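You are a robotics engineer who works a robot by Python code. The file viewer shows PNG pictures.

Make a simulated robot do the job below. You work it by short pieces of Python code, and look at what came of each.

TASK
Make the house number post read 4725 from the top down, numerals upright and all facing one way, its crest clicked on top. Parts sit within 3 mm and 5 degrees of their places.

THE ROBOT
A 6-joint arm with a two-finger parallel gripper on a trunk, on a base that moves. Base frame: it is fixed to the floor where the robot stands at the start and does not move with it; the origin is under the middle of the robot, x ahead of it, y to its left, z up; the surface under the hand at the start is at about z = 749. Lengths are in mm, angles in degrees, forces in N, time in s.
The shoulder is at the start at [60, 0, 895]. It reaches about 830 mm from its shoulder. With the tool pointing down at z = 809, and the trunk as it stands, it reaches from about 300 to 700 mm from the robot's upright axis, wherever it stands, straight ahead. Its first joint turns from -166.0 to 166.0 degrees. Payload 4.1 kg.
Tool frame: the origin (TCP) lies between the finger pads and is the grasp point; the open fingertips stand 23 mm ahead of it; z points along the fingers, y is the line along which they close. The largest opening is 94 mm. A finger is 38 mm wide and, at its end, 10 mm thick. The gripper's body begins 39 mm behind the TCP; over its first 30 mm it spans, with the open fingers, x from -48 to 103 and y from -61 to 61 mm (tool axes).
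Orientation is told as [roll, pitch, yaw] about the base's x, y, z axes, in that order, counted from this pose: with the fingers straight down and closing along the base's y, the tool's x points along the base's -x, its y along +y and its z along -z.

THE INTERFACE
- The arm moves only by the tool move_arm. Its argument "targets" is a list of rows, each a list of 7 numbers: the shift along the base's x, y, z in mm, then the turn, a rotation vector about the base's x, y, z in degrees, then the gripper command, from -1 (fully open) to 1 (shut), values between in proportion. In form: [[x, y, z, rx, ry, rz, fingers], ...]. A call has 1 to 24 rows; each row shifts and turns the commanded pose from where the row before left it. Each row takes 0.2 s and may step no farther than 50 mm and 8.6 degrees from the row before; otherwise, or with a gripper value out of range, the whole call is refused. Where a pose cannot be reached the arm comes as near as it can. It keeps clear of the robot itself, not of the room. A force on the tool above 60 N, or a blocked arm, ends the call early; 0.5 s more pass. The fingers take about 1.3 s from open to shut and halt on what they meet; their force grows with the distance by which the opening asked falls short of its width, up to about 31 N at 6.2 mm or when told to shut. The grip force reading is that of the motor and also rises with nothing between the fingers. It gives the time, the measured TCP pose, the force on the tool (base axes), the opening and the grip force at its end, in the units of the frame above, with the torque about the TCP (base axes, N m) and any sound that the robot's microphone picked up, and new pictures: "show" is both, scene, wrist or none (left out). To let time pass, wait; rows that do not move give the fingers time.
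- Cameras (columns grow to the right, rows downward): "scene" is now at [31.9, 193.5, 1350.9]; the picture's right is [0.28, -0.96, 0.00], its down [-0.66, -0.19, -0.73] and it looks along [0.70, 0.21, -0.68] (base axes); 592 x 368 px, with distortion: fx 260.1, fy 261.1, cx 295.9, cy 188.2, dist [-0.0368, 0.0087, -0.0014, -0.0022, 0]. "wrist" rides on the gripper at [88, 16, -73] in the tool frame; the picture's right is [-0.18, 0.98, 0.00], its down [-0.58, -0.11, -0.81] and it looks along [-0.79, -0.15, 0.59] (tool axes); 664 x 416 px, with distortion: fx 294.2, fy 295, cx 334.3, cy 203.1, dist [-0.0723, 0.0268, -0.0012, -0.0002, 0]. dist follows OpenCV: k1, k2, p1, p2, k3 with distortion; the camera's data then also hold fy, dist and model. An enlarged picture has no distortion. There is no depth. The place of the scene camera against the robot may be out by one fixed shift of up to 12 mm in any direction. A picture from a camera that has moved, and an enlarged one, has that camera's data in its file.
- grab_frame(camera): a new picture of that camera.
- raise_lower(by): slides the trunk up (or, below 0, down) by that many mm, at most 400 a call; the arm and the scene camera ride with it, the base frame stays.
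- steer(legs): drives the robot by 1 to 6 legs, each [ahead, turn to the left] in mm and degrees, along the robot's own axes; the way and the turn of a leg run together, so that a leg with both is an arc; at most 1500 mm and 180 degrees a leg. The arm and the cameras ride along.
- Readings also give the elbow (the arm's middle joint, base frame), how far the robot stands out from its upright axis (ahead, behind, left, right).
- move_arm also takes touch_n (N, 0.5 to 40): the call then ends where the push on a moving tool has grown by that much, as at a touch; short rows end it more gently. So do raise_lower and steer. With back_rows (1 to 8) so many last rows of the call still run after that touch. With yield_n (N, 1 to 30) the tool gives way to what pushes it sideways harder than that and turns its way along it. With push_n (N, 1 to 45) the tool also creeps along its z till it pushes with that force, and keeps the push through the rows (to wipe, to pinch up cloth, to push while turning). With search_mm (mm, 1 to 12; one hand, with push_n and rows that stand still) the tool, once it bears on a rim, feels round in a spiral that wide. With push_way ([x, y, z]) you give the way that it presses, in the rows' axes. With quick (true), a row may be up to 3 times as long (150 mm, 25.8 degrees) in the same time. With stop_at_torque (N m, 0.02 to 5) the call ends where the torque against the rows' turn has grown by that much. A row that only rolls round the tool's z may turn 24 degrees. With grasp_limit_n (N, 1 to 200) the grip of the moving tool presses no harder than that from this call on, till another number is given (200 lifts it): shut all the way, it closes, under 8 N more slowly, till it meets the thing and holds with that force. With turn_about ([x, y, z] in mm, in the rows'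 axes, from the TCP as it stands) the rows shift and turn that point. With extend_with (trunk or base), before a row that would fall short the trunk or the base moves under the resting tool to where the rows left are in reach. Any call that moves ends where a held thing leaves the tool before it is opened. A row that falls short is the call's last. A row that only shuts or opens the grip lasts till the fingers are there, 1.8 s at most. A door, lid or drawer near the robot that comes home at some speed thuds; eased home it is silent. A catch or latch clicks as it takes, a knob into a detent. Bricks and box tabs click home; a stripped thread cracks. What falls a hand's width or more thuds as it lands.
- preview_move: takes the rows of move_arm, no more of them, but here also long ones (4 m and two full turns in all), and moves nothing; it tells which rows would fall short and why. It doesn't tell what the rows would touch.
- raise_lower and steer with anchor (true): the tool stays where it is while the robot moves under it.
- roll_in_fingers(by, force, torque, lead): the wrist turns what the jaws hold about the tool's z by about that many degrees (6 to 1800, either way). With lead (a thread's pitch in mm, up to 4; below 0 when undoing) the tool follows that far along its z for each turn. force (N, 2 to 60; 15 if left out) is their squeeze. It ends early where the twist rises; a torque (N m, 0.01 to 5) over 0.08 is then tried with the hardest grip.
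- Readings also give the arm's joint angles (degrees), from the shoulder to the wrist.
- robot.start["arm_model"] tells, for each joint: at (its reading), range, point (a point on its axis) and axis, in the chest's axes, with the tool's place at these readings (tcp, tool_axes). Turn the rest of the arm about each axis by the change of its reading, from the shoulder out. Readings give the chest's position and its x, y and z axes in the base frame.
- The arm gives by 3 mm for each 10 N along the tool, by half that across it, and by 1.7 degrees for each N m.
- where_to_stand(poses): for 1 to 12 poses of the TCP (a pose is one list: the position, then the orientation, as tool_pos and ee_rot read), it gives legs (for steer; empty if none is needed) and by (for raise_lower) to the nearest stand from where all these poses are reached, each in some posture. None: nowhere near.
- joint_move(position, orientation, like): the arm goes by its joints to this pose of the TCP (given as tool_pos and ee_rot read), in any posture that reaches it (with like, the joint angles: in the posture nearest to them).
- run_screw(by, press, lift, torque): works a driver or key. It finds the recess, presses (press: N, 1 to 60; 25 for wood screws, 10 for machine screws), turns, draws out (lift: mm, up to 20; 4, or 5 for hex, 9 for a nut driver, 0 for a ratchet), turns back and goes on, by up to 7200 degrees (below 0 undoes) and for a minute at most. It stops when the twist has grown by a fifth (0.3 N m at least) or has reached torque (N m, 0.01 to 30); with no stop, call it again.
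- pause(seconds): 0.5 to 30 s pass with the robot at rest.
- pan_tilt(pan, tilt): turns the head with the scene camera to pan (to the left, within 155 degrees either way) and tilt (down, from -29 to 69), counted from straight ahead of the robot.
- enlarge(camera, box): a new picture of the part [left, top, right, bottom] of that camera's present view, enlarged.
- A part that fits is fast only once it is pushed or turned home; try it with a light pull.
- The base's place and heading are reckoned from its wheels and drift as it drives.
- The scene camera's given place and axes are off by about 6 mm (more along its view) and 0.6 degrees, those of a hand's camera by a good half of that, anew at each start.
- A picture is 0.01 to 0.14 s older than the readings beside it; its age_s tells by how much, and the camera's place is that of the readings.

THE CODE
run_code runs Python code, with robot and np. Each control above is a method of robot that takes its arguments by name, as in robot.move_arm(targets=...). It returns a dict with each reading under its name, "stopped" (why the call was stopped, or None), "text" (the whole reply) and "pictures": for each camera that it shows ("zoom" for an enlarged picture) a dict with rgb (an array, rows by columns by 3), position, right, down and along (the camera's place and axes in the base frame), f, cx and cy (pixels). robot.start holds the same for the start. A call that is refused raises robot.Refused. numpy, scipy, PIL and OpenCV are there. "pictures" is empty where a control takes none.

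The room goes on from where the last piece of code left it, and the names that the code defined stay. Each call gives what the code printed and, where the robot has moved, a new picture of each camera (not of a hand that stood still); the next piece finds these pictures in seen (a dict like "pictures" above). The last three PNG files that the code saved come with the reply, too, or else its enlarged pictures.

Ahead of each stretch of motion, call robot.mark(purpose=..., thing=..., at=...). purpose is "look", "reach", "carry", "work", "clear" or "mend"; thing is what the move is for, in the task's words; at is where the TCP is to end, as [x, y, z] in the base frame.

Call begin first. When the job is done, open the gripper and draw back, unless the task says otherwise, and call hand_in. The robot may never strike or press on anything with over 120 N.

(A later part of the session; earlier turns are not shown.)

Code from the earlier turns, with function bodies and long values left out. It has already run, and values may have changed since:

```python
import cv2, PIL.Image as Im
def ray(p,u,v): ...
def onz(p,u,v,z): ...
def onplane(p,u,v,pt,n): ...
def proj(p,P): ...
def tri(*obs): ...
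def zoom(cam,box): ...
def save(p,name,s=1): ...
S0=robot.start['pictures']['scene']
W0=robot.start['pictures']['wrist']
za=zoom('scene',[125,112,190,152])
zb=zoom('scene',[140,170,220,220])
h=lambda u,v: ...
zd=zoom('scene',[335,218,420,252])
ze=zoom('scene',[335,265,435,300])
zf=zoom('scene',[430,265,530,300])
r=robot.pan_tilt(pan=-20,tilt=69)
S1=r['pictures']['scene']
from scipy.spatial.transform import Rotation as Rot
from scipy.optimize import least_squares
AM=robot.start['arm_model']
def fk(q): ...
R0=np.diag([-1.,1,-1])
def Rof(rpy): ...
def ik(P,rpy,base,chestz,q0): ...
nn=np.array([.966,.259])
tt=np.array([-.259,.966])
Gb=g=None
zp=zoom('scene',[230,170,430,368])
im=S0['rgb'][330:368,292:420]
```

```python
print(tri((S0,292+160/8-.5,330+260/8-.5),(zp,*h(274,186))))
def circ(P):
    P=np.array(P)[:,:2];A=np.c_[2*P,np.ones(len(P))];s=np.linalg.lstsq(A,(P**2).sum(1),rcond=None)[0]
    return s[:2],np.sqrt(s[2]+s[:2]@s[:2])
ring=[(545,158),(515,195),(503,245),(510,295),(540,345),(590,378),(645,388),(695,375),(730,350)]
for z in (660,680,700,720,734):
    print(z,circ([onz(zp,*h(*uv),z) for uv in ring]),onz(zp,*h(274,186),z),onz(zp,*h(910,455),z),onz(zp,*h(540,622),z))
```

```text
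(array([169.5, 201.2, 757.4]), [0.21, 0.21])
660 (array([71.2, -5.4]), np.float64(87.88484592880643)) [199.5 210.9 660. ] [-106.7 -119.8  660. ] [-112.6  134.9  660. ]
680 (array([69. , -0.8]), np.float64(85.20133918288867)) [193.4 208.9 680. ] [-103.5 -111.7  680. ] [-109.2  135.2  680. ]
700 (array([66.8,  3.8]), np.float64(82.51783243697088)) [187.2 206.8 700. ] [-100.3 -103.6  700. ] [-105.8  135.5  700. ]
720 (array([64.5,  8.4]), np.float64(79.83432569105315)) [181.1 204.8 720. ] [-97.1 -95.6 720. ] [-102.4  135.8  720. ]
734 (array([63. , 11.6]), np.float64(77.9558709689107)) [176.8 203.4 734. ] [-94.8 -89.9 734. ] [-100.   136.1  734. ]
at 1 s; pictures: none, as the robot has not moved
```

```python
for n0,t0,hd in [(115,265,40),(130,265,40),(130,280,40)]:
    b=n0*nn+t0*tt;print(n0,t0,hd,b, np.degrees(np.arctan2(b[1],b[0])),np.linalg.norm(b))
    for P,yaw in [([495,715,1120],96),([495,715,1000],96),([410,-88,800],105),([541,-50,790],105),([515,53,800],105),([357,121,800],105),([357,121,900],105)]:
        print('   ',P,*ik(P,[0,0,yaw],[b[0],b[1],hd],1095,[0,30,0,60,0,70,-90]))
```

```text
115 265 40 [ 42.5 285.8] 81.54988959519713 288.9113664257604
    [495, 715, 1120] [ -3.9  39.2   0.   59.8  -0.   81.  -52.1] 0.0
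    [495, 715, 1000] [ -3.9  44.6   0.   71.3  -0.   64.1 -52.1] 0.0
    [410, -88, 800] [  92.    59.7    0.    82.5    0.    37.8 -157. ] 0.0
    [541, -50, 790] [  79.6   71.7    0.    58.8   -0.    49.5 -144.6] 0.0
    [515, 53, 800] [  72.5   57.5    0.    87.5 -180.   -35.    42.5] 0.0
    [357, 121, 800] [  77.1   42.5    0.   126.6   -0.    10.9 -142.1] 0.0
    [357, 121, 900] [  77.1   23.9    0.   130.7   -0.    25.4 -142.1] 0.0
130 265 40 [ 56.9 289.7] 78.8779131317201 295.2044183697121
    [495, 715, 1120] [ -4.6  36.1   0.   64.9  -0.   79.  -51.4] 0.0
    [495, 715, 1000] [ -4.6  42.1   0.   75.8  -0.   62.1 -51.4] 0.0
    [410, -88, 800] [  93.6   59.     0.    84.2    0.    36.9 -158.6] 0.0
    [541, -50, 790] [  80.8   70.     0.    62.4   -0.    47.6 -145.8] 0.0
    [515, 53, 800] [  73.7   56.3    0.    90.3  180.   -33.4 -318.7] 0.0
    [357, 121, 800] [  79.2   41.9    0.   128.4 -180.    -9.7   35.8] 0.0
    [357, 121, 900] [  79.2   22.9    0.   132.5   -0.    24.5 -144.2] 0.0
130 280 40 [ 53.1 304.2] 80.10414486856351 308.743560418675
    [495, 715, 1120] [ -3.2  34.5   0.   67.6  -0.   77.9 -52.8] 0.0
    [495, 715, 1000] [ -3.2  40.7   0.   78.2  -0.   61.1 -52.8] 0.0
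    [410, -88, 800] [  94.2   60.9    0.    79.9    0.    39.2 -159.2] 0.0
    [541, -50, 790] [  81.6   72.6    0.    57.    -0.    50.4 -146.6] 0.0
    [515, 53, 800] [  74.9   57.7    0.    87.1  180.   -35.2 -319.9] 0.0
    [357, 121, 800] [  80.7   42.6    0.   126.    -0.    11.4 -145.7] 0.0
    [357, 121, 900] [  80.7   24.3    0.   130.    -0.    25.7 -145.7] 0.0
at 1 s; pictures: none, as the robot has not moved
```

```python
robot.mark(purpose='reach',thing='stand between the numeral tiles and the house number post',at=[385,590,1262])
r=robot.raise_lower(by=200);print(r['stopped'],r['tool_pos'],r['stands out'])
r=robot.steer(legs=[[0,80.3],[312,0],[0,-35]]);print(r['text'])
if not r['stopped']:
    r=robot.pan_tilt(pan=-42,tilt=46);print(r['text'])
```

```text
None [434.0, -32.7, 1263.5] [484.0, 255.0, 273.0, 268.0]
time: 11.9
tool_pos: [401.5, 584.5, 1264.0]
ee_rot: [0.0, 0.0, 43.4]
force: [0.0, 0.0, 0.3]
ft_torque: [0.01, -0.03, 0.02]
width: 94.1
gripper_force: 0.0
joint angles: [5.1, 0.8, 0.0, 89.6, 0.0, 89.6, -5.1]
elbow: [137.9, 377.7, 1406.1]
trunk travel left (down, up): [-524.0, 66.0]
robot x, y, heading: [62.1, 310.2, 43.3]
stands out: [484.0, 255.0, 273.0, 268.0]
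chest position: [60.8, 310.0, 1094.8]
chest axes: [[0.7263, 0.6874, 0.0], [-0.6874, 0.7263, 0.0], [0.0, 0.0, 1.0]]
head pan, tilt: [-20.0, 68.7]
time: 13.2
tool_pos: [401.1, 584.7, 1264.0]
ee_rot: [0.0, 0.0, 43.4]
force: [-0.9, -0.2, -0.3]
ft_torque: [0.0, 0.02, -0.03]
width: 94.1
gripper_force: 0.1
joint angles: [5.1, 0.8, 0.0, 89.6, 0.0, 89.6, -5.1]
elbow: [137.9, 377.7, 1406.1]
trunk travel left (down, up): [-524.0, 66.0]
robot x, y, heading: [62.1, 310.2, 43.4]
stands out: [484.0, 255.0, 268.0, 268.0]
chest position: [60.8, 310.0, 1094.8]
chest axes: [[0.7259, 0.6878, 0.0], [-0.6878, 0.7259, 0.0], [0.0, 0.0, 1.0]]
head pan, tilt: [-42.0, 45.9]
at 13 s; pictures: scene, wrist
```

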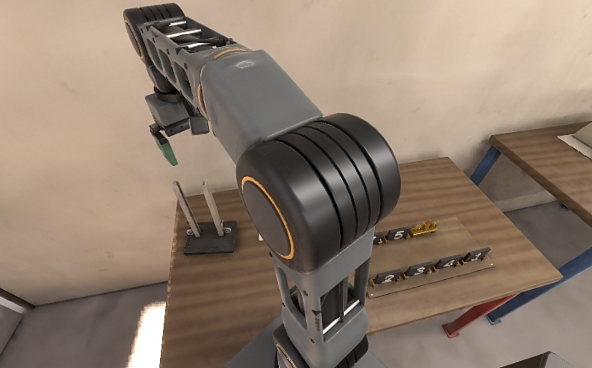

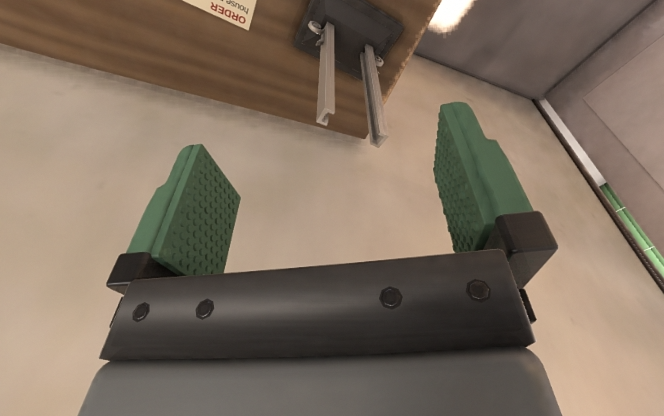

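```python
S2=seen['scene'];W2=seen['wrist']
s2a=zoom('scene',[165,170,220,204]); s2b=zoom('scene',[178,212,246,258]); w2a=zoom('wrist',[305,100,395,156])
save(s2a,'a.png',2);save(s2b,'b.png',2);save(w2a,'c.png',2)
w2b=zoom('wrist',[285,0,415,85]); s2c=zoom('scene',[378,212,444,250]); s2d=zoom('scene',[368,250,430,290]); s2e=zoom('scene',[430,242,496,284])
np.set_printoptions(precision=2,suppress=True)
print(S2['position'],W2['position'])
```

```text
[  -3.5  391.7 1545.5] [ 327.4  536.8 1336. ]
at 13 s; pictures: a.png, b.png, c.png
```

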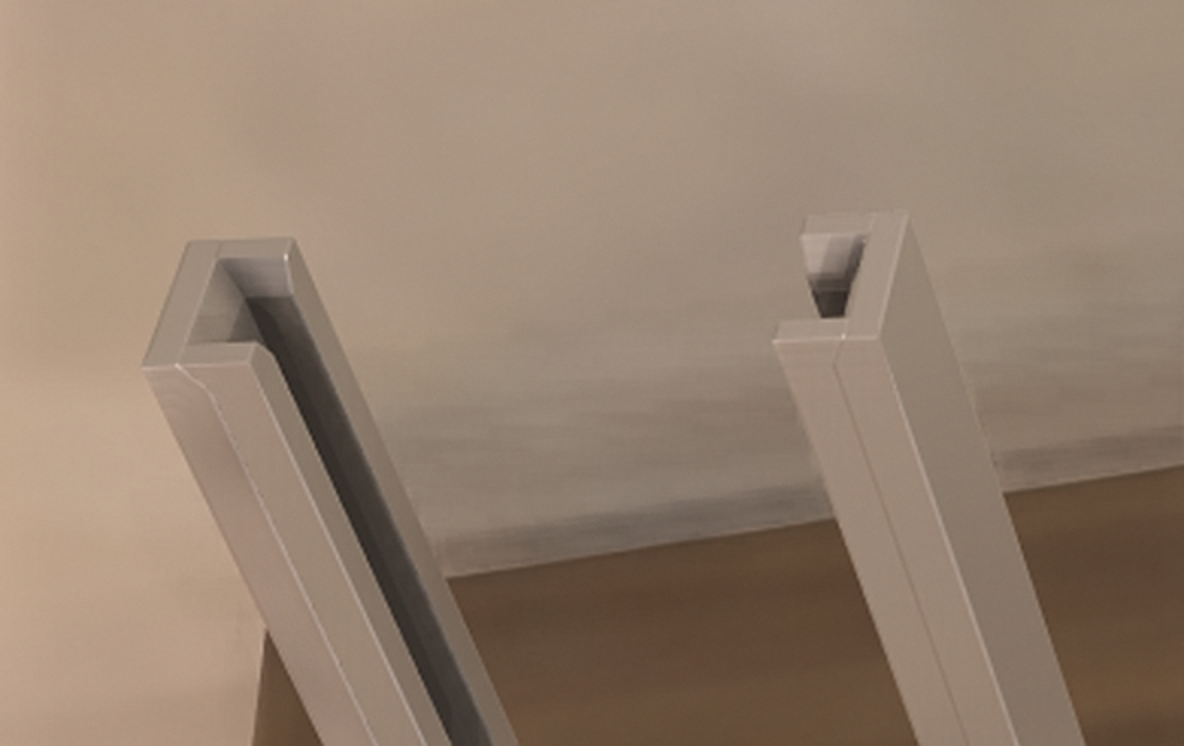

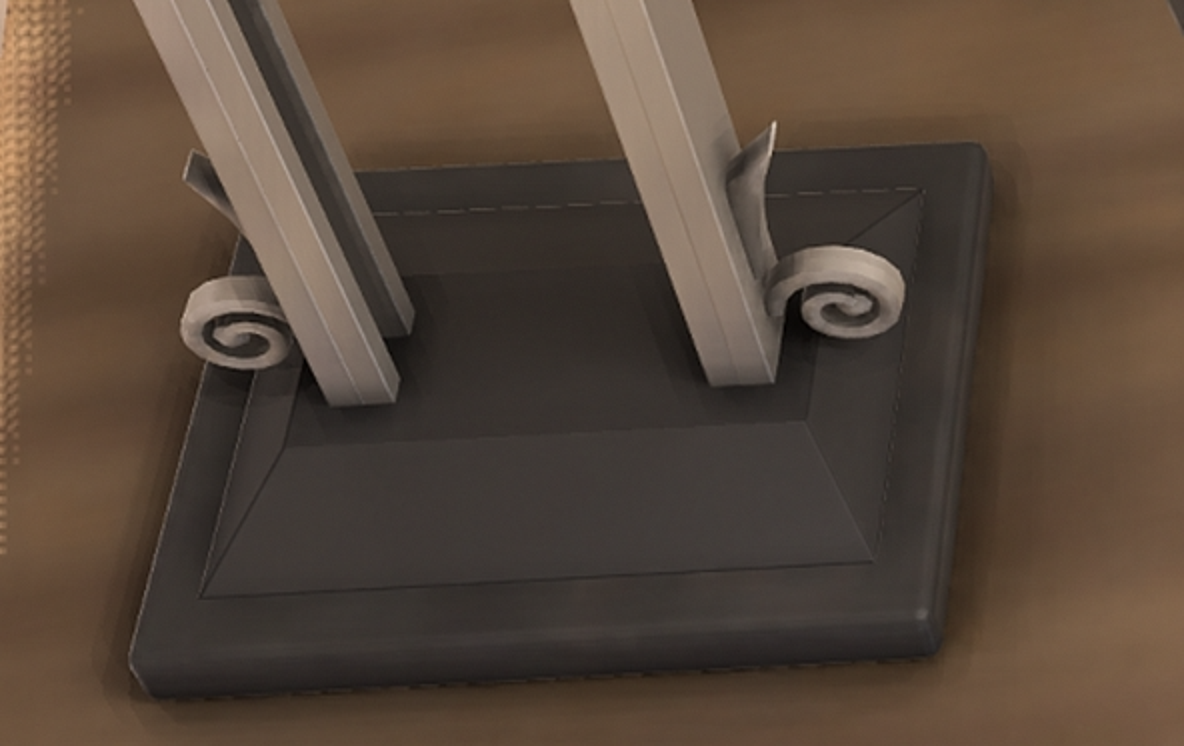

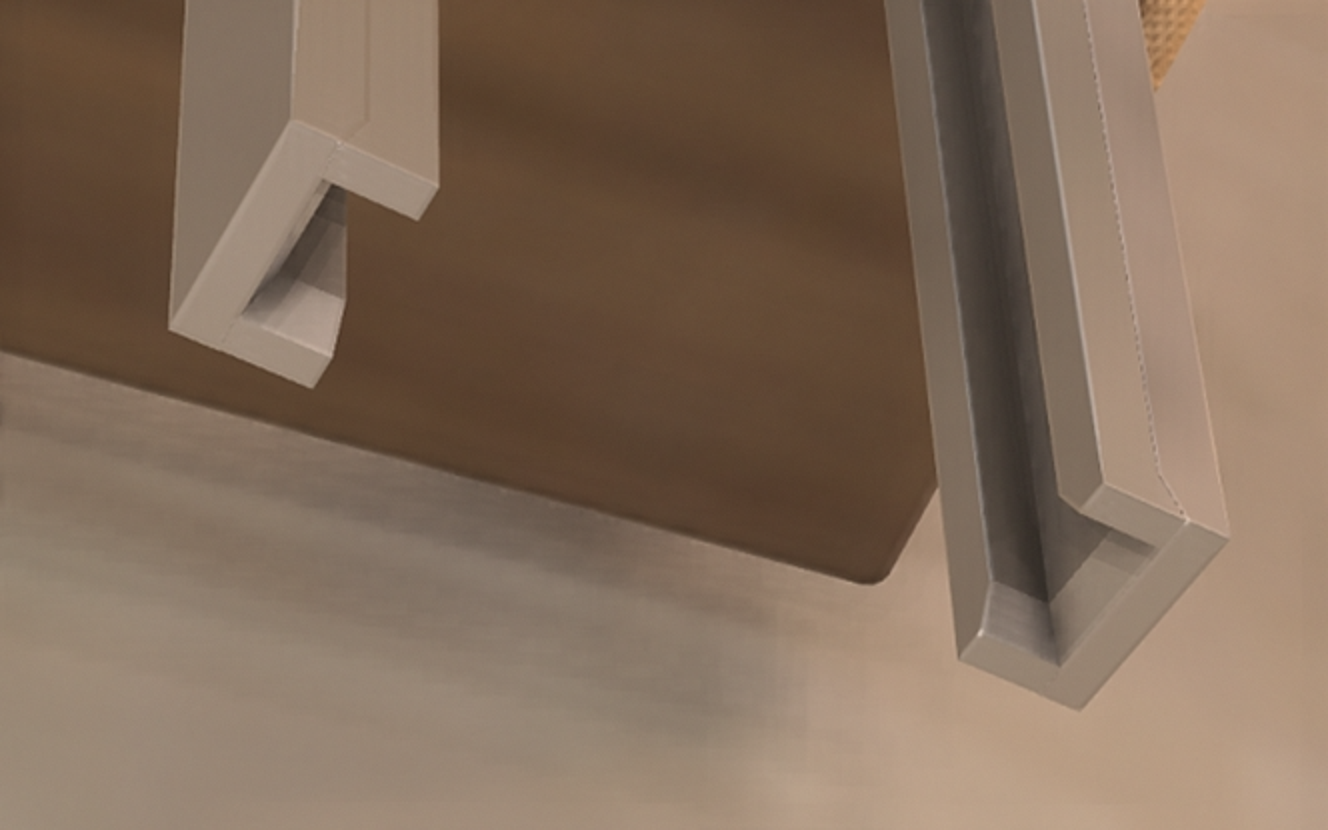

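```python
save(w2b,'a.png',2);save(s2c,'b.png',2);save(s2d,'c.png',2)
```

```text
at 13 s; pictures: a.png, b.png, c.png
```

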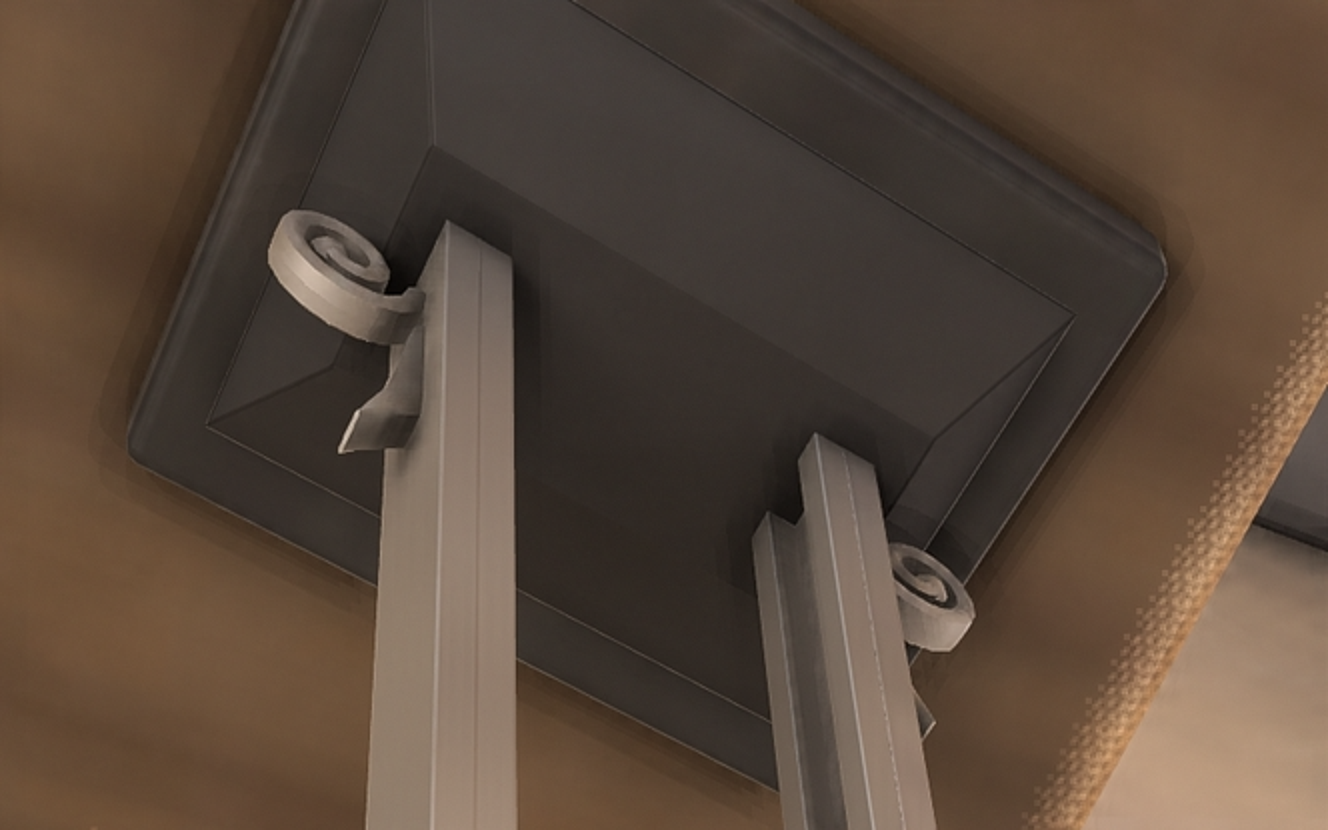

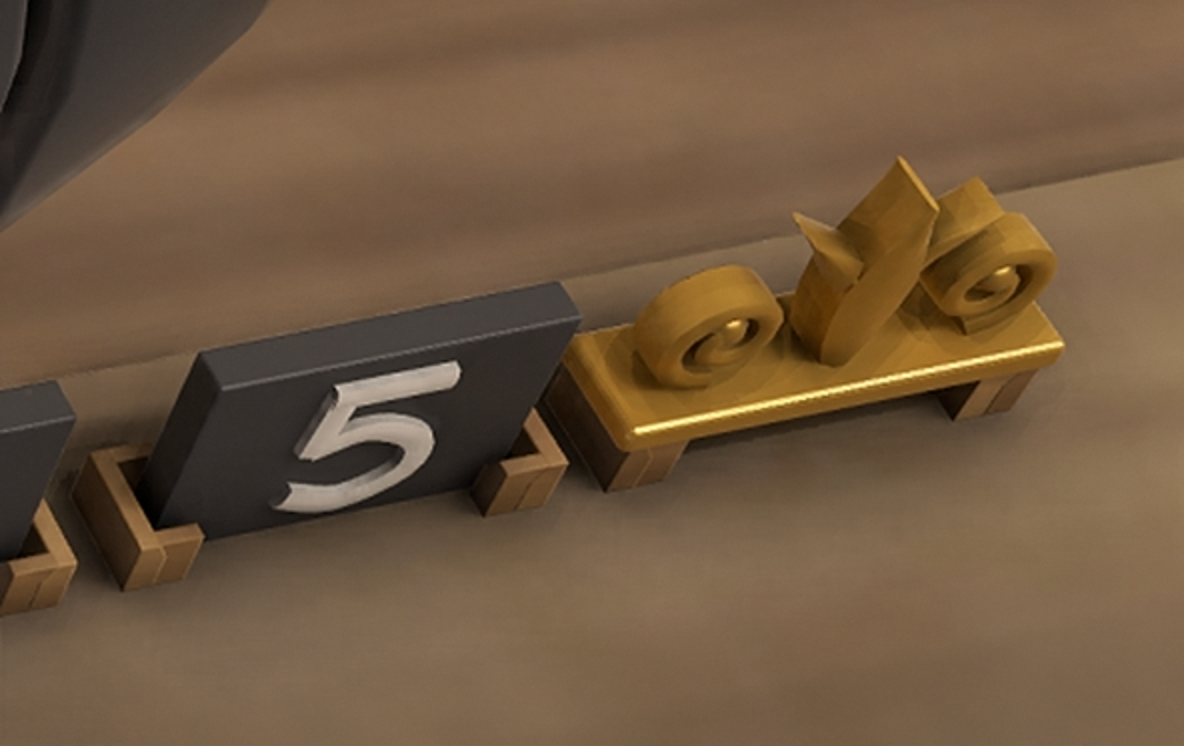

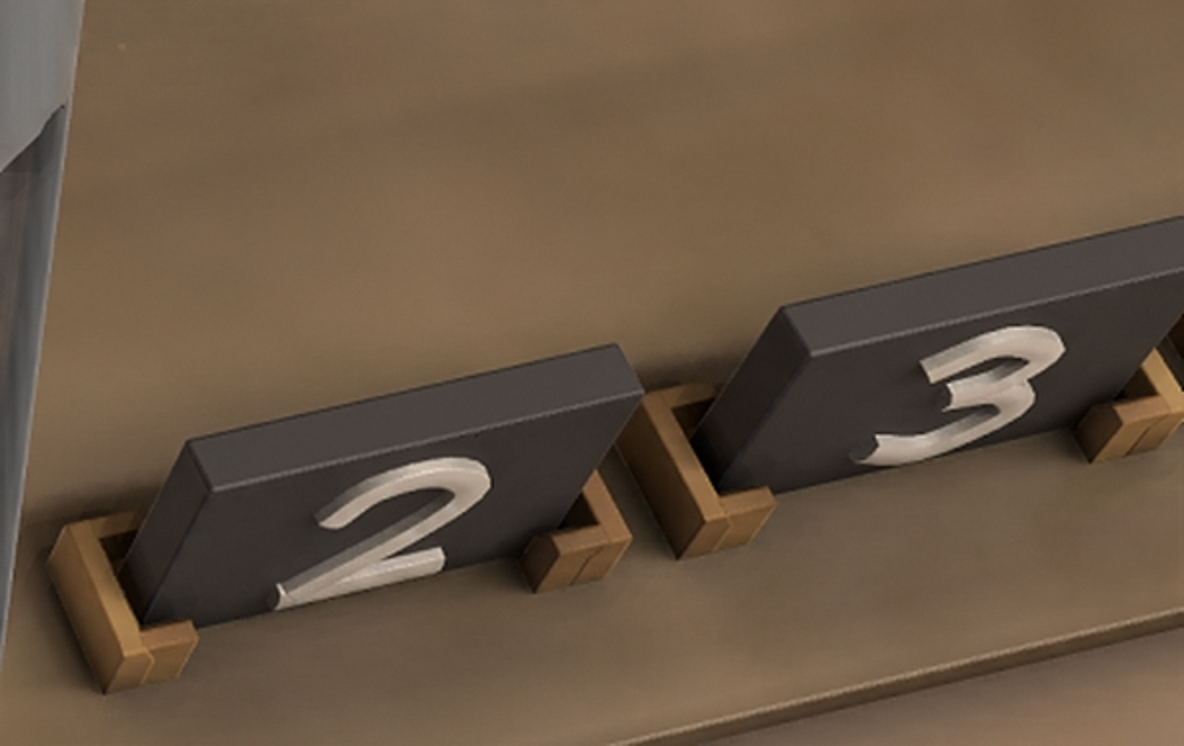

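```python
OBS=[]
def add(p,cam,ep,d,sig=1.5,s=2):
    for k,(u,v) in d.items():
        OBS.append((p,cam,ep,k,(u+.5)/s-.5,(v+.5)/s-.5,sig/s))
add(s2a,'s',1,dict(T_LFO=(143,366),T_LFI=(249,363),T_LBI=(294,237),T_LBO=(189,241),T_RFI=(775,341),T_RFO=(879,337),T_RBO=(908,210),T_RBI=(806,215)),2)
add(w2a,'w',1,dict(T_RFO=(291,120),T_RFI=(439,187),T_RBO=(169,328),T_RBI=(313,388),T_LFI=(1104,484),T_LFO=(1229,537),T_LBO=(1080,711),T_LBI=(959,657)),2)
add(za,'s',0,dict(T_LFO=(131,190),T_LFI=(219,198),T_LBI=(320,120),T_LBO=(236,110),T_RFI=(660,247),T_RFO=(750,257),T_RBO=(840,173),T_RBI=(750,166)),2)
add(s2b,'s',1,dict(F_LFO=(331,405),F_LFI=(395,403),F_RFI=(710,386),F_RFO=(774,383),P_FL=(201,598),P_FR=(874,561),P_BR=(922,188)),2)
add(w2b,'w',1,dict(F_RFO=(447,220),F_RFI=(512,259),F_LFI=(815,432),F_LFO=(874,466),P_FL=(1074,315),P_BR=(206,426)),2)
add(zb,'s',0,dict(F_LFO=(372,345),F_LFI=(432,350),F_RFI=(720,393),F_RFO=(780,401),P_FL=(203,494),P_FR=(818,586),P_BR=(1016,271)),2)
add(zd,'s',0,{'7_BL':(113,239),'7_FL':(119,277),'7_FR':(529,286),'7_BR':(521,249),'5_BL':(677,253),'5_FL':(687,290),'5_FR':(1099,300),'5_BR':(1087,264)},3)
add(ze,'s',0,{'2_BL':(169,261),'2_FL':(174,303),'2_FR':(581,314),'2_BR':(571,271)},3)
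add(zf,'s',0,{'4_BL':(164,279),'4_FL':(182,321),'4_FR':(576,331),'4_BR':(554,289)},3)
add(s2c,'s',1,{'5_BL':(200,352),'5_FL':(220,389),'5_FR':(581,316),'5_BR':(561,280)},3)
add(s2d,'s',1,{'2_BL':(188,440),'2_FL':(211,490),'2_FR':(644,391),'2_BR':(617,343)},3)
PR=dict(px=(495,100),py=(715,100),pa=(6,20),ptop=(1026,50),pfoot=(775,30),ppl=(763,30),wo=(48,10),wi=(34,10),dp=(12,10),plw=(70,20),pld=(50,20),
        tw=(39,5),tt=(4.5,2),ttop=(812,20),ox=(0,15),oy=(0,15),oa=(0,2))
for k,(x,y) in {'7':(487,157),'5':(514,53),'2':(354,122),'4':(409,-86)}.items():
    PR[k+'x']=(x,100);PR[k+'y']=(y,100);PR[k+'a']=(15,5)
for i in range(3):
    PR['st%d'%i]=(0,5);PR['sr%d'%i]=(0,.5);PR['sf%d'%i]=(0,6);PR['wt%d'%i]=(0,2.5);PR['wr%d'%i]=(0,.3)
def rz(a):
    c,s=np.cos(np.radians(a)),np.sin(np.radians(a));return np.array([[c,-s,0],[s,c,0],[0,0,1]])
EXTRA={}
def point(k,X):
    if k in EXTRA: return EXTRA[k](X)
    a,b=k.split('_')
    if a in 'TF':
        l=[X['dp']*(1 if b[1]=='B' else -1),(X['wo'] if b[2]=='O' else X['wi'])*(1 if b[0]=='L' else -1),X['ptop'] if a=='T' else X['pfoot']]
        return rz(X['pa'])@l+[X['px'],X['py'],0]
    if a=='P':
        return rz(X['pa'])@[X['pld']*(1 if b[0]=='B' else -1),X['plw']*(1 if b[1]=='L' else -1),X['ppl']]+[X['px'],X['py'],0]
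    return rz(X[a+'a'])@[X['tt']*(1 if b[0]=='B' else -1),X['tw']*(1 if b[1]=='L' else -1),X['ttop']]+[X[a+'x'],X[a+'y'],0]
def corr(p,cam,ep,X):
    R=np.array([p['right'],p['down'],p['along']],float).T
    U,_,Vt=np.linalg.svd(R);R=U@Vt
    o=np.array(p['position'],float)+R@[X[cam+'t%d'%i] for i in range(3)]
    R=R@Rot.from_rotvec(np.radians([X[cam+'r%d'%i] for i in range(3)])).as_matrix()
    if cam=='s': o=o+rz(0 if ep==0 else 43.4)@[X['sf%d'%i] for i in range(3)]
    if ep==0:
        o=rz(X['oa'])@o+[X['ox'],X['oy'],0];R=rz(X['oa'])@R
    if isinstance(ep,str):
        o=o+[X[ep+'e%d'%i] for i in range(3)]
    q={a:b for a,b in p.items()};q.update(position=o,right=R[:,0],down=R[:,1],along=R[:,2]);return q
CONS=[]
def solve(show=True):
    global X
    keys=list(PR);x0=np.array([PR[k][0] for k in keys],float);sg=np.array([PR[k][1] for k in keys],float)
    def f(x,det=False):
        X=dict(zip(keys,x));out=[];cache={}
        for p,cam,ep,k,u,v,s in OBS:
            if id(p) not in cache: cache[id(p)]=corr(p,cam,ep,X)
            out.append((proj(cache[id(p)],point(k,X))[0]-[u,v])/s)
        if det: return out
        return np.r_[np.ravel(out),(x-x0)/sg,[c(X) for c in CONS]]
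    s=least_squares(f,x0,x_scale=sg,loss='soft_l1',f_scale=3)
    X=dict(zip(keys,s.x));sd=np.sqrt(np.diag(np.linalg.inv(s.jac.T@s.jac)))
    if show:
        print('  '.join('%s=%.2f±%.2f'%(k,X[k],e) for k,e in zip(keys,sd)))
        d=f(s.x,True);print('rms',np.sqrt(np.mean(np.square(d))),[(o[3],o[1],o[2],np.round(e,1)) for o,e in zip(OBS,d) if np.abs(e).max()>2.5])
solve()
```

```text
px=522.81±2.59  py=695.65±2.68  pa=5.00±0.26  ptop=1029.54±2.64  pfoot=776.59±3.32  ppl=762.63±3.36  wo=47.88±0.16  wi=34.03±0.12  dp=11.90±0.07  plw=71.26±0.31  pld=49.50±0.24  tw=39.59±0.35  tt=4.47±0.13  ttop=812.86±4.80  ox=5.70±4.24  oy=-3.87±3.74  oa=-0.63±0.04  7x=506.15±4.01  7y=132.95±3.43  7a=14.08±0.58  5x=532.77±4.29  5y=26.49±4.05  5a=14.00±0.43  2x=370.50±3.56  2y=99.46±3.50  2a=14.06±0.38  4x=423.50±4.32  4y=-113.80±5.05  4a=14.11±0.50  st0=2.90±4.04  sr0=-0.03±0.10  sf0=0.46±3.96  wt0=0.97±2.42  wr0=0.31±0.08  st1=-4.25±4.17  sr1=0.57±0.20  sf1=-4.74±4.19  wt1=-0.83±2.39  wr1=0.18±0.21  st2=-0.97±4.12  sr2=-0.07±0.19  sf2=5.36±4.35  wt2=0.44±2.37  wr2=0.13±0.15
rms 0.35867695814699624 []
at 13 s; pictures: none, as the robot has not moved
```

```python
from scipy.interpolate import PchipInterpolator
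cur=dict(p=np.array(r['tool_pos'],float),R=Rof(r['ee_rot']),g=-1.0)
def gw(w): return float(np.clip(1-2*w/94,-1,1))
def rows_to(way,rpy=None,g=None,step=42,rstep=7.5,n=None,rot_span=(0,1),g_span=(0,1),blend=25,ease=True):
    P=np.array([cur['p']]+[np.array(w,float) for w in way])
    # polyline with rounded corners
    pts=[P[0]]
    for i in range(1,len(P)-1):
        a,b,c=P[i-1],P[i],P[i+1]
        bl=blend[i-1] if hasattr(blend,'__len__') else blend
        d=min(bl,np.linalg.norm(b-a)*.5,np.linalg.norm(c-b)*.5)
        p0=b+(a-b)/np.linalg.norm(a-b)*d;p2=b+(c-b)/np.linalg.norm(c-b)*d
        for s in np.linspace(0,1,12): pts.append((1-s)**2*p0+2*s*(1-s)*b+s*s*p2)
    pts.append(P[-1]);pts=np.array(pts)
    L=np.r_[0,np.cumsum(np.linalg.norm(np.diff(pts,axis=0),axis=1))]
    rv=np.zeros(3) if rpy is None else np.degrees(Rot.from_matrix((Rof(rpy) if np.ndim(rpy)==1 else rpy)@cur['R'].T).as_rotvec())
    g1=cur['g'] if g is None else g
    N=n or 1
    while True:
        w=np.ones(N)
        if ease and N>=6: w[0]=w[-1]=.35;w[1]=w[-2]=.72
        elif ease and N>=3: w[0]=w[-1]=.6
        s=np.r_[0,np.cumsum(w)]/w.sum()
        Q=np.stack([np.interp(s*L[-1],L,pts[:,k]) for k in range(3)],1)
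        fr=np.clip((s-rot_span[0])/(rot_span[1]-rot_span[0]),0,1)
        fg=np.clip((s-g_span[0])/(g_span[1]-g_span[0]),0,1)
        dQ=np.diff(Q,axis=0);dR=np.diff(fr)[:,None]*rv
        if n or (np.linalg.norm(dQ,axis=1).max()<=step and np.linalg.norm(dR,axis=1).max()<=rstep): break
        N+=1
    G=cur['g']+(g1-cur['g'])*fg[1:]
    return [[float(v) for v in np.r_[a,b,c]] for a,b,c in zip(dQ,dR,G)]
def run(rows,**kw):
    global r
    for i in range(0,len(rows),24):
        r=robot.move_arm(targets=rows[i:i+24],**kw)
        cur.update(p=np.array(r['tool_pos'],float),R=Rof(r['ee_rot']),g=rows[i:i+24][-1][6])
        if r['stopped']: break
    print('t',r['time'],'pos',r['tool_pos'],'rot',r['ee_rot'],'F',r['force'],'T',r['ft_torque'],'w',r['width'],'gf',r['gripper_force'],'stop',r['stopped'],'chest',r['chest position'],'q',r['joint angles'], {k:r[k] for k in r if 'sound' in k or 'mean' in k or 'heard' in k})
    return r
tgt=[X['5x'],X['5y'],X['ttop']+58]
rows=rows_to([[tgt[0]-5,tgt[1]+25,tgt[2]+90],tgt],[0,0,104],gw(42),step=46,blend=60,rot_span=(0,.9),g_span=(.3,.8))
print(len(rows));print(robot.preview_move(targets=rows)['text'])
robot.mark(purpose='reach',thing='numeral 5 tile',at=[X['5x'],X['5y'],X['ttop']])
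run(rows);print(r['text'])
```

```text
18
every row is in reach
t 17.1 pos [532.7, 27.5, 871.3] rot [-0.1, -0.1, 104.0] F [-0.7, -0.4, 0.3] T [0.02, 0.0, -0.02] w 42.4 gf 0.0 stop None chest [60.9, 309.8, 1094.8] q [80.6, 52.4, 0.0, 81.7, 0.3, 46.0, -141.5] {}
time: 17.1
tool_pos: [532.7, 27.5, 871.3]
ee_rot: [-0.1, -0.1, 104.0]
force: [-0.7, -0.4, 0.3]
ft_torque: [0.02, 0.0, -0.02]
width: 42.4
gripper_force: 0.0
joint angles: [80.6, 52.4, 0.0, 81.7, 0.3, 46.0, -141.5]
elbow: [320.5, 189.7, 1254.5]
joints allow a turn about the tool's z of: [310.0, -30.0]
trunk travel left (down, up): [-524.0, 66.0]
robot x, y, heading: [62.1, 310.2, 43.4]
stands out: [258.0, 255.0, 268.0, 625.0]
chest position: [60.9, 309.8, 1094.8]
chest axes: [[0.7259, 0.6878, 0.0], [-0.6878, 0.7259, 0.0002], [0.0001, -0.0002, 1.0]]
head pan, tilt: [-42.0, 45.9]
at 17 s; pictures: scene, wrist
```

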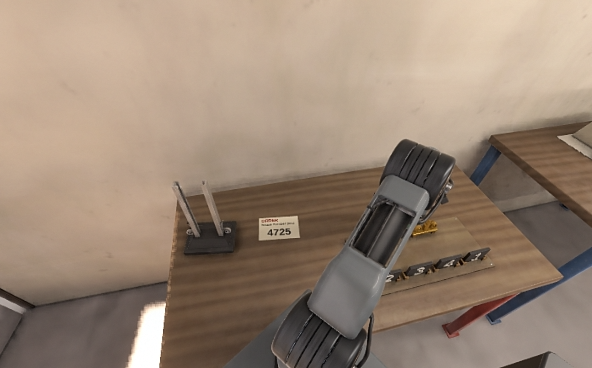

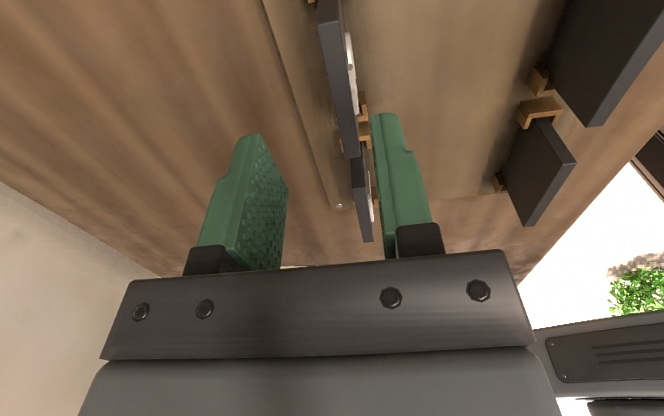

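```python
W3=seen['wrist'];P3=(cur['p'].copy(),cur['R'].copy())
w3a=zoom('wrist',[270,0,420,100]);w3b=zoom('wrist',[280,125,470,255]);w3c=zoom('wrist',[470,90,664,230])
def draw(p,cam,ep,keys,name,s=2,pts=None):
    im=cv2.resize(p['rgb'].astype(np.uint8),None,fx=s,fy=s,interpolation=cv2.INTER_CUBIC).copy()
    q=corr(p,cam,ep,X)
    L=[(k,point(k,X)) for k in keys]+([('',a) for a in pts] if pts is not None else [])
    for k,P in L:
        u,v=(proj(q,P)[0]+.5)*s-.5
        if 0<=u<im.shape[1] and 0<=v<im.shape[0]:
            cv2.circle(im,(int(round(u)),int(round(v))),2,(255,0,0),-1)
            if k: cv2.putText(im,k,(int(u)+8,int(v)-8),0,.4,(255,255,0),1); print(k,round(u),round(v),end='; ')
    print();save(im,name)
TK=[a+'_'+b for a in '5724' for b in ('BL','FL','FR','BR')]
draw(w3a,'w',1,TK,'a.png');draw(w3b,'w',1,TK,'b.png');draw(w3c,'w',1,TK,'c.png')
```

```text
5_FR 540 139; 5_BR 367 175; 
5_BL 441 207; 5_FL 532 195; 7_BL 568 745; 7_FL 630 739; 7_FR 568 393; 7_BR 487 403; 
2_BL 381 806; 2_FL 447 800; 2_FR 711 425; 2_BR 621 435;
at 17 s; pictures: a.png, b.png, c.png
```

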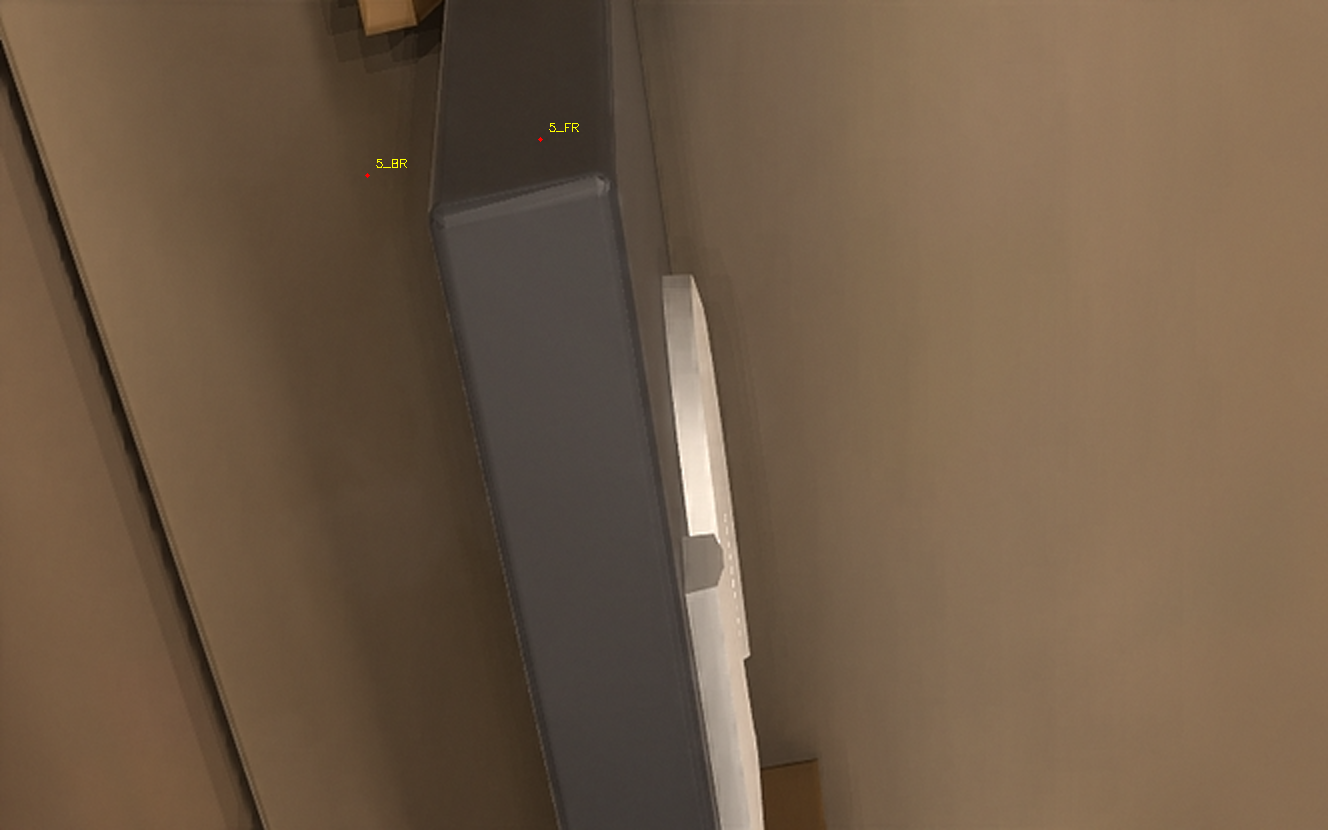

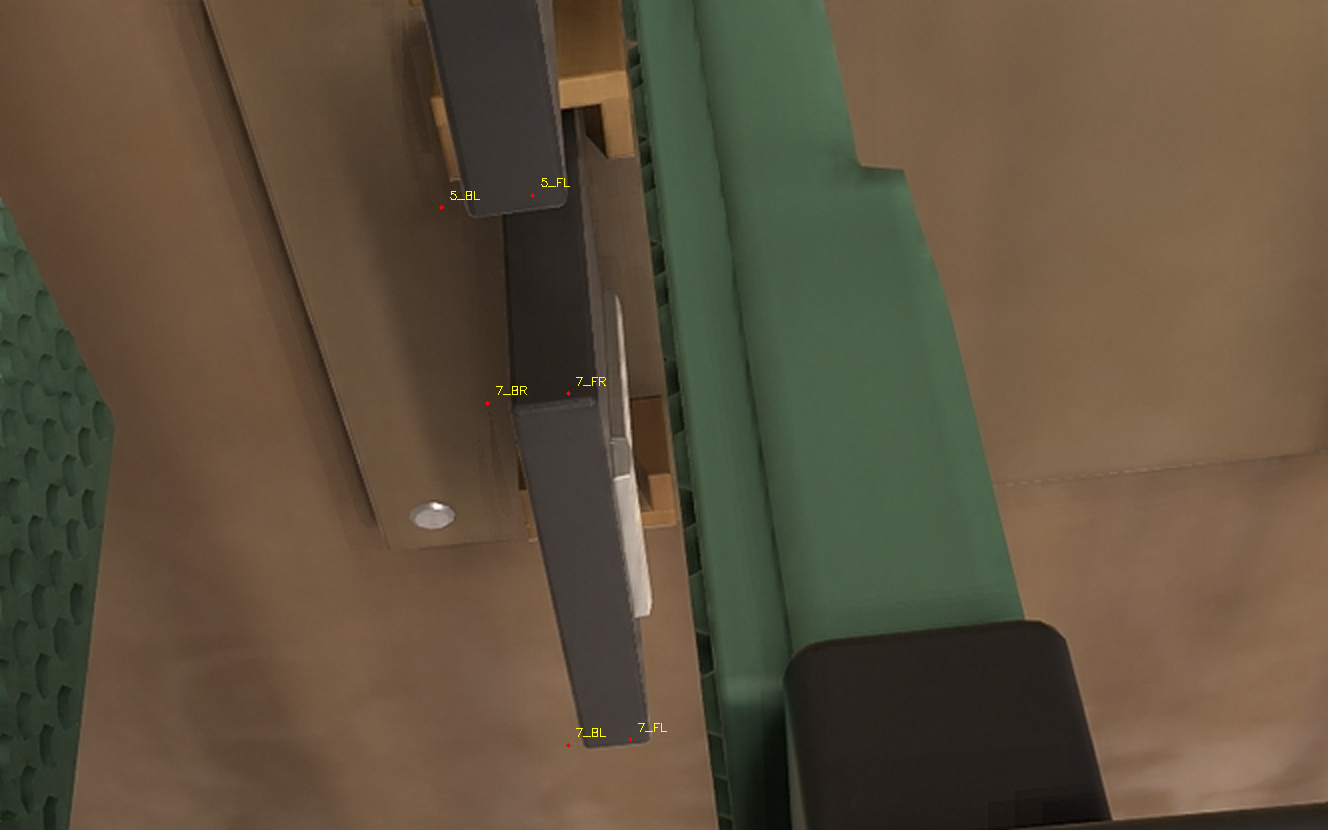

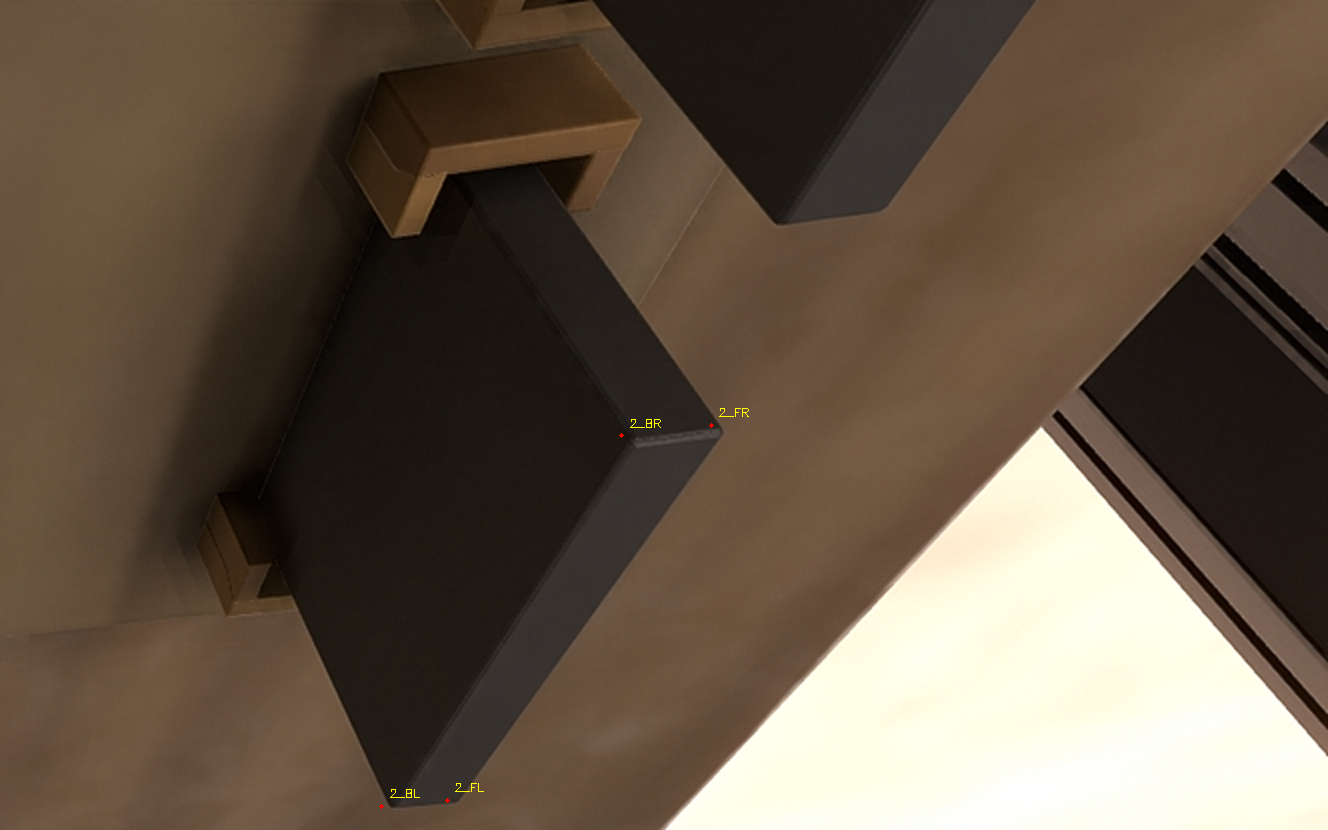

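```python
for i in range(3): PR['w3e%d'%i]=(0,.6)
add(w3a,'w','w3',{'5_BR':(431,215),'5_FR':(612,178)},4)
add(w3b,'w','w3',{'5_BL':(470,219),'5_FL':(568,206),'7_BR':(513,407),'7_FR':(598,398),'7_BL':(583,749),'7_FL':(651,742)},3)
add(w3c,'w','w3',{'2_BR':(631,442),'2_FR':(724,432),'2_BL':(391,808),'2_FL':(461,802)},3)
solve()
def T2B(l,pose): return pose[0]+pose[1]@np.array(l,float)
def B2T(P,pose): return pose[1].T@(np.array(P,float)-pose[0])
w3d=zoom('wrist',[205,100,425,238])
draw(w3d,'w','w3',[],'a.png',pts=[T2B([x,y,23],P3) for x in (-19,19) for y in (-31.2,-21.2,21.2,31.2)])
w3e=zoom('wrist',[90,200,560,400]);save(w3e,'b.png',2)
```

```text
px=520.60±1.83  py=694.77±1.40  pa=4.86±0.18  ptop=1029.40±2.58  pfoot=776.51±2.83  ppl=762.55±2.84  wo=47.90±0.10  wi=34.05±0.08  dp=11.90±0.06  plw=71.25±0.21  pld=49.52±0.19  tw=39.63±0.14  tt=4.67±0.07  ttop=812.38±2.65  ox=4.69±4.06  oy=-5.10±3.61  oa=-0.62±0.04  7x=502.73±1.53  7y=132.06±1.52  7a=13.71±0.30  5x=528.91±1.64  5y=25.66±1.57  5a=13.80±0.24  2x=366.96±1.80  2y=98.89±1.87  2a=14.02±0.26  4x=419.36±2.07  4y=-114.45±2.13  4a=13.99±0.46  st0=2.75±4.02  sr0=-0.01±0.09  sf0=-0.86±3.88  wt0=1.85±1.72  wr0=0.29±0.07  st1=-3.26±4.05  sr1=0.66±0.13  sf1=-3.32±3.98  wt1=-2.40±2.27  wr1=0.09±0.14  st2=-1.70±4.06  sr2=0.04±0.13  sf2=5.19±4.31  wt2=-1.67±1.97  wr2=0.21±0.11  w3e0=0.12±0.59  w3e1=-0.13±0.59  w3e2=0.24±0.58
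rms 0.39757262739234955 []
at 17 s; pictures: a.png, b.png
```

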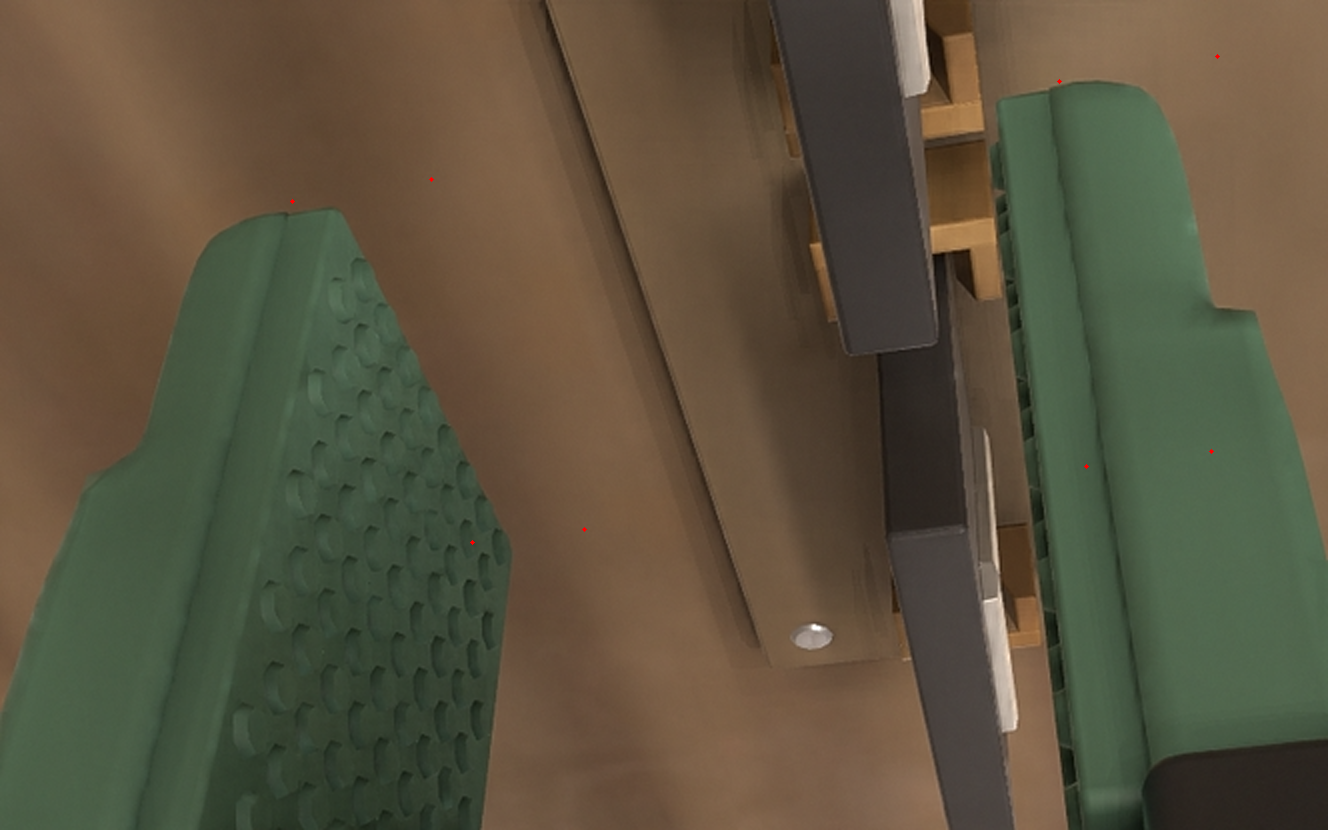

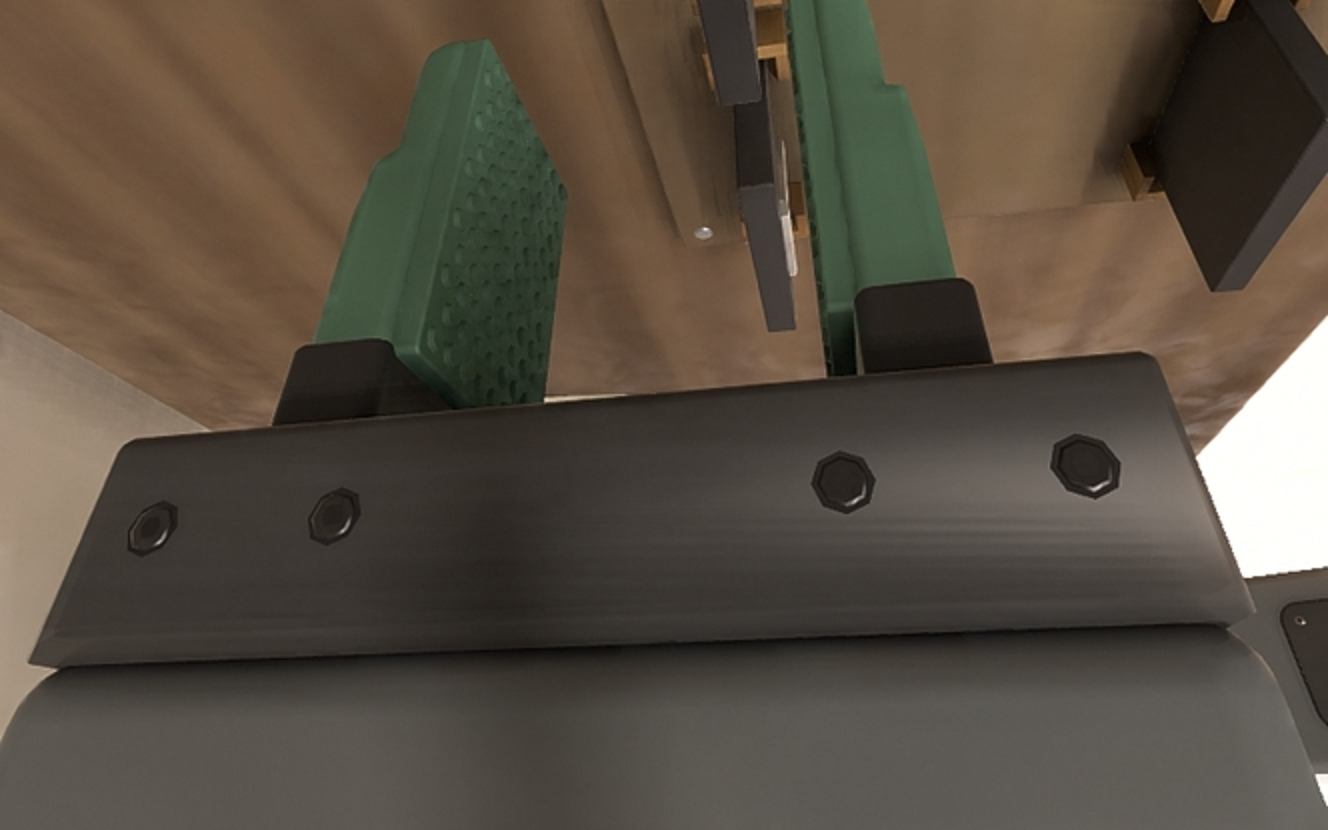

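```python
a=np.hstack([W2['rgb'][130:210,175:255],W2['rgb'][90:170,415:495]]);save(a,'a.png',8)
# tool-frame camera (nominal) from W3
def toolcam(p,pose):
    q=dict(p);q.update(position=B2T(p['position'],pose),right=pose[1].T@p['right'],down=pose[1].T@p['down'],along=pose[1].T@p['along']);return q
for p,pose in ((W3,P3),(W2,(np.array([401.1,584.7,1264.]),Rof([0,0,43.4]))),(W0,(np.array([435.9,-33.6,1062.6]),Rof([-.1,0,0])))):
    q=toolcam(p,pose);print(q['position'],np.round(q['right'],4).tolist(),np.round(q['along'],4).tolist())
```

```text
[ 88.17  14.06 -72.18] [-0.1837, 0.983, 0.001] [-0.7939, -0.149, 0.5896]
[ 86.46  15.84 -72.  ] [-0.1834, 0.9831, -0.0001] [-0.793, -0.1478, 0.591]
[ 86.2   15.77 -73.43] [-0.1847, 0.9828, -0.002] [-0.7933, -0.1479, 0.5906]
at 17 s; pictures: a.png
```

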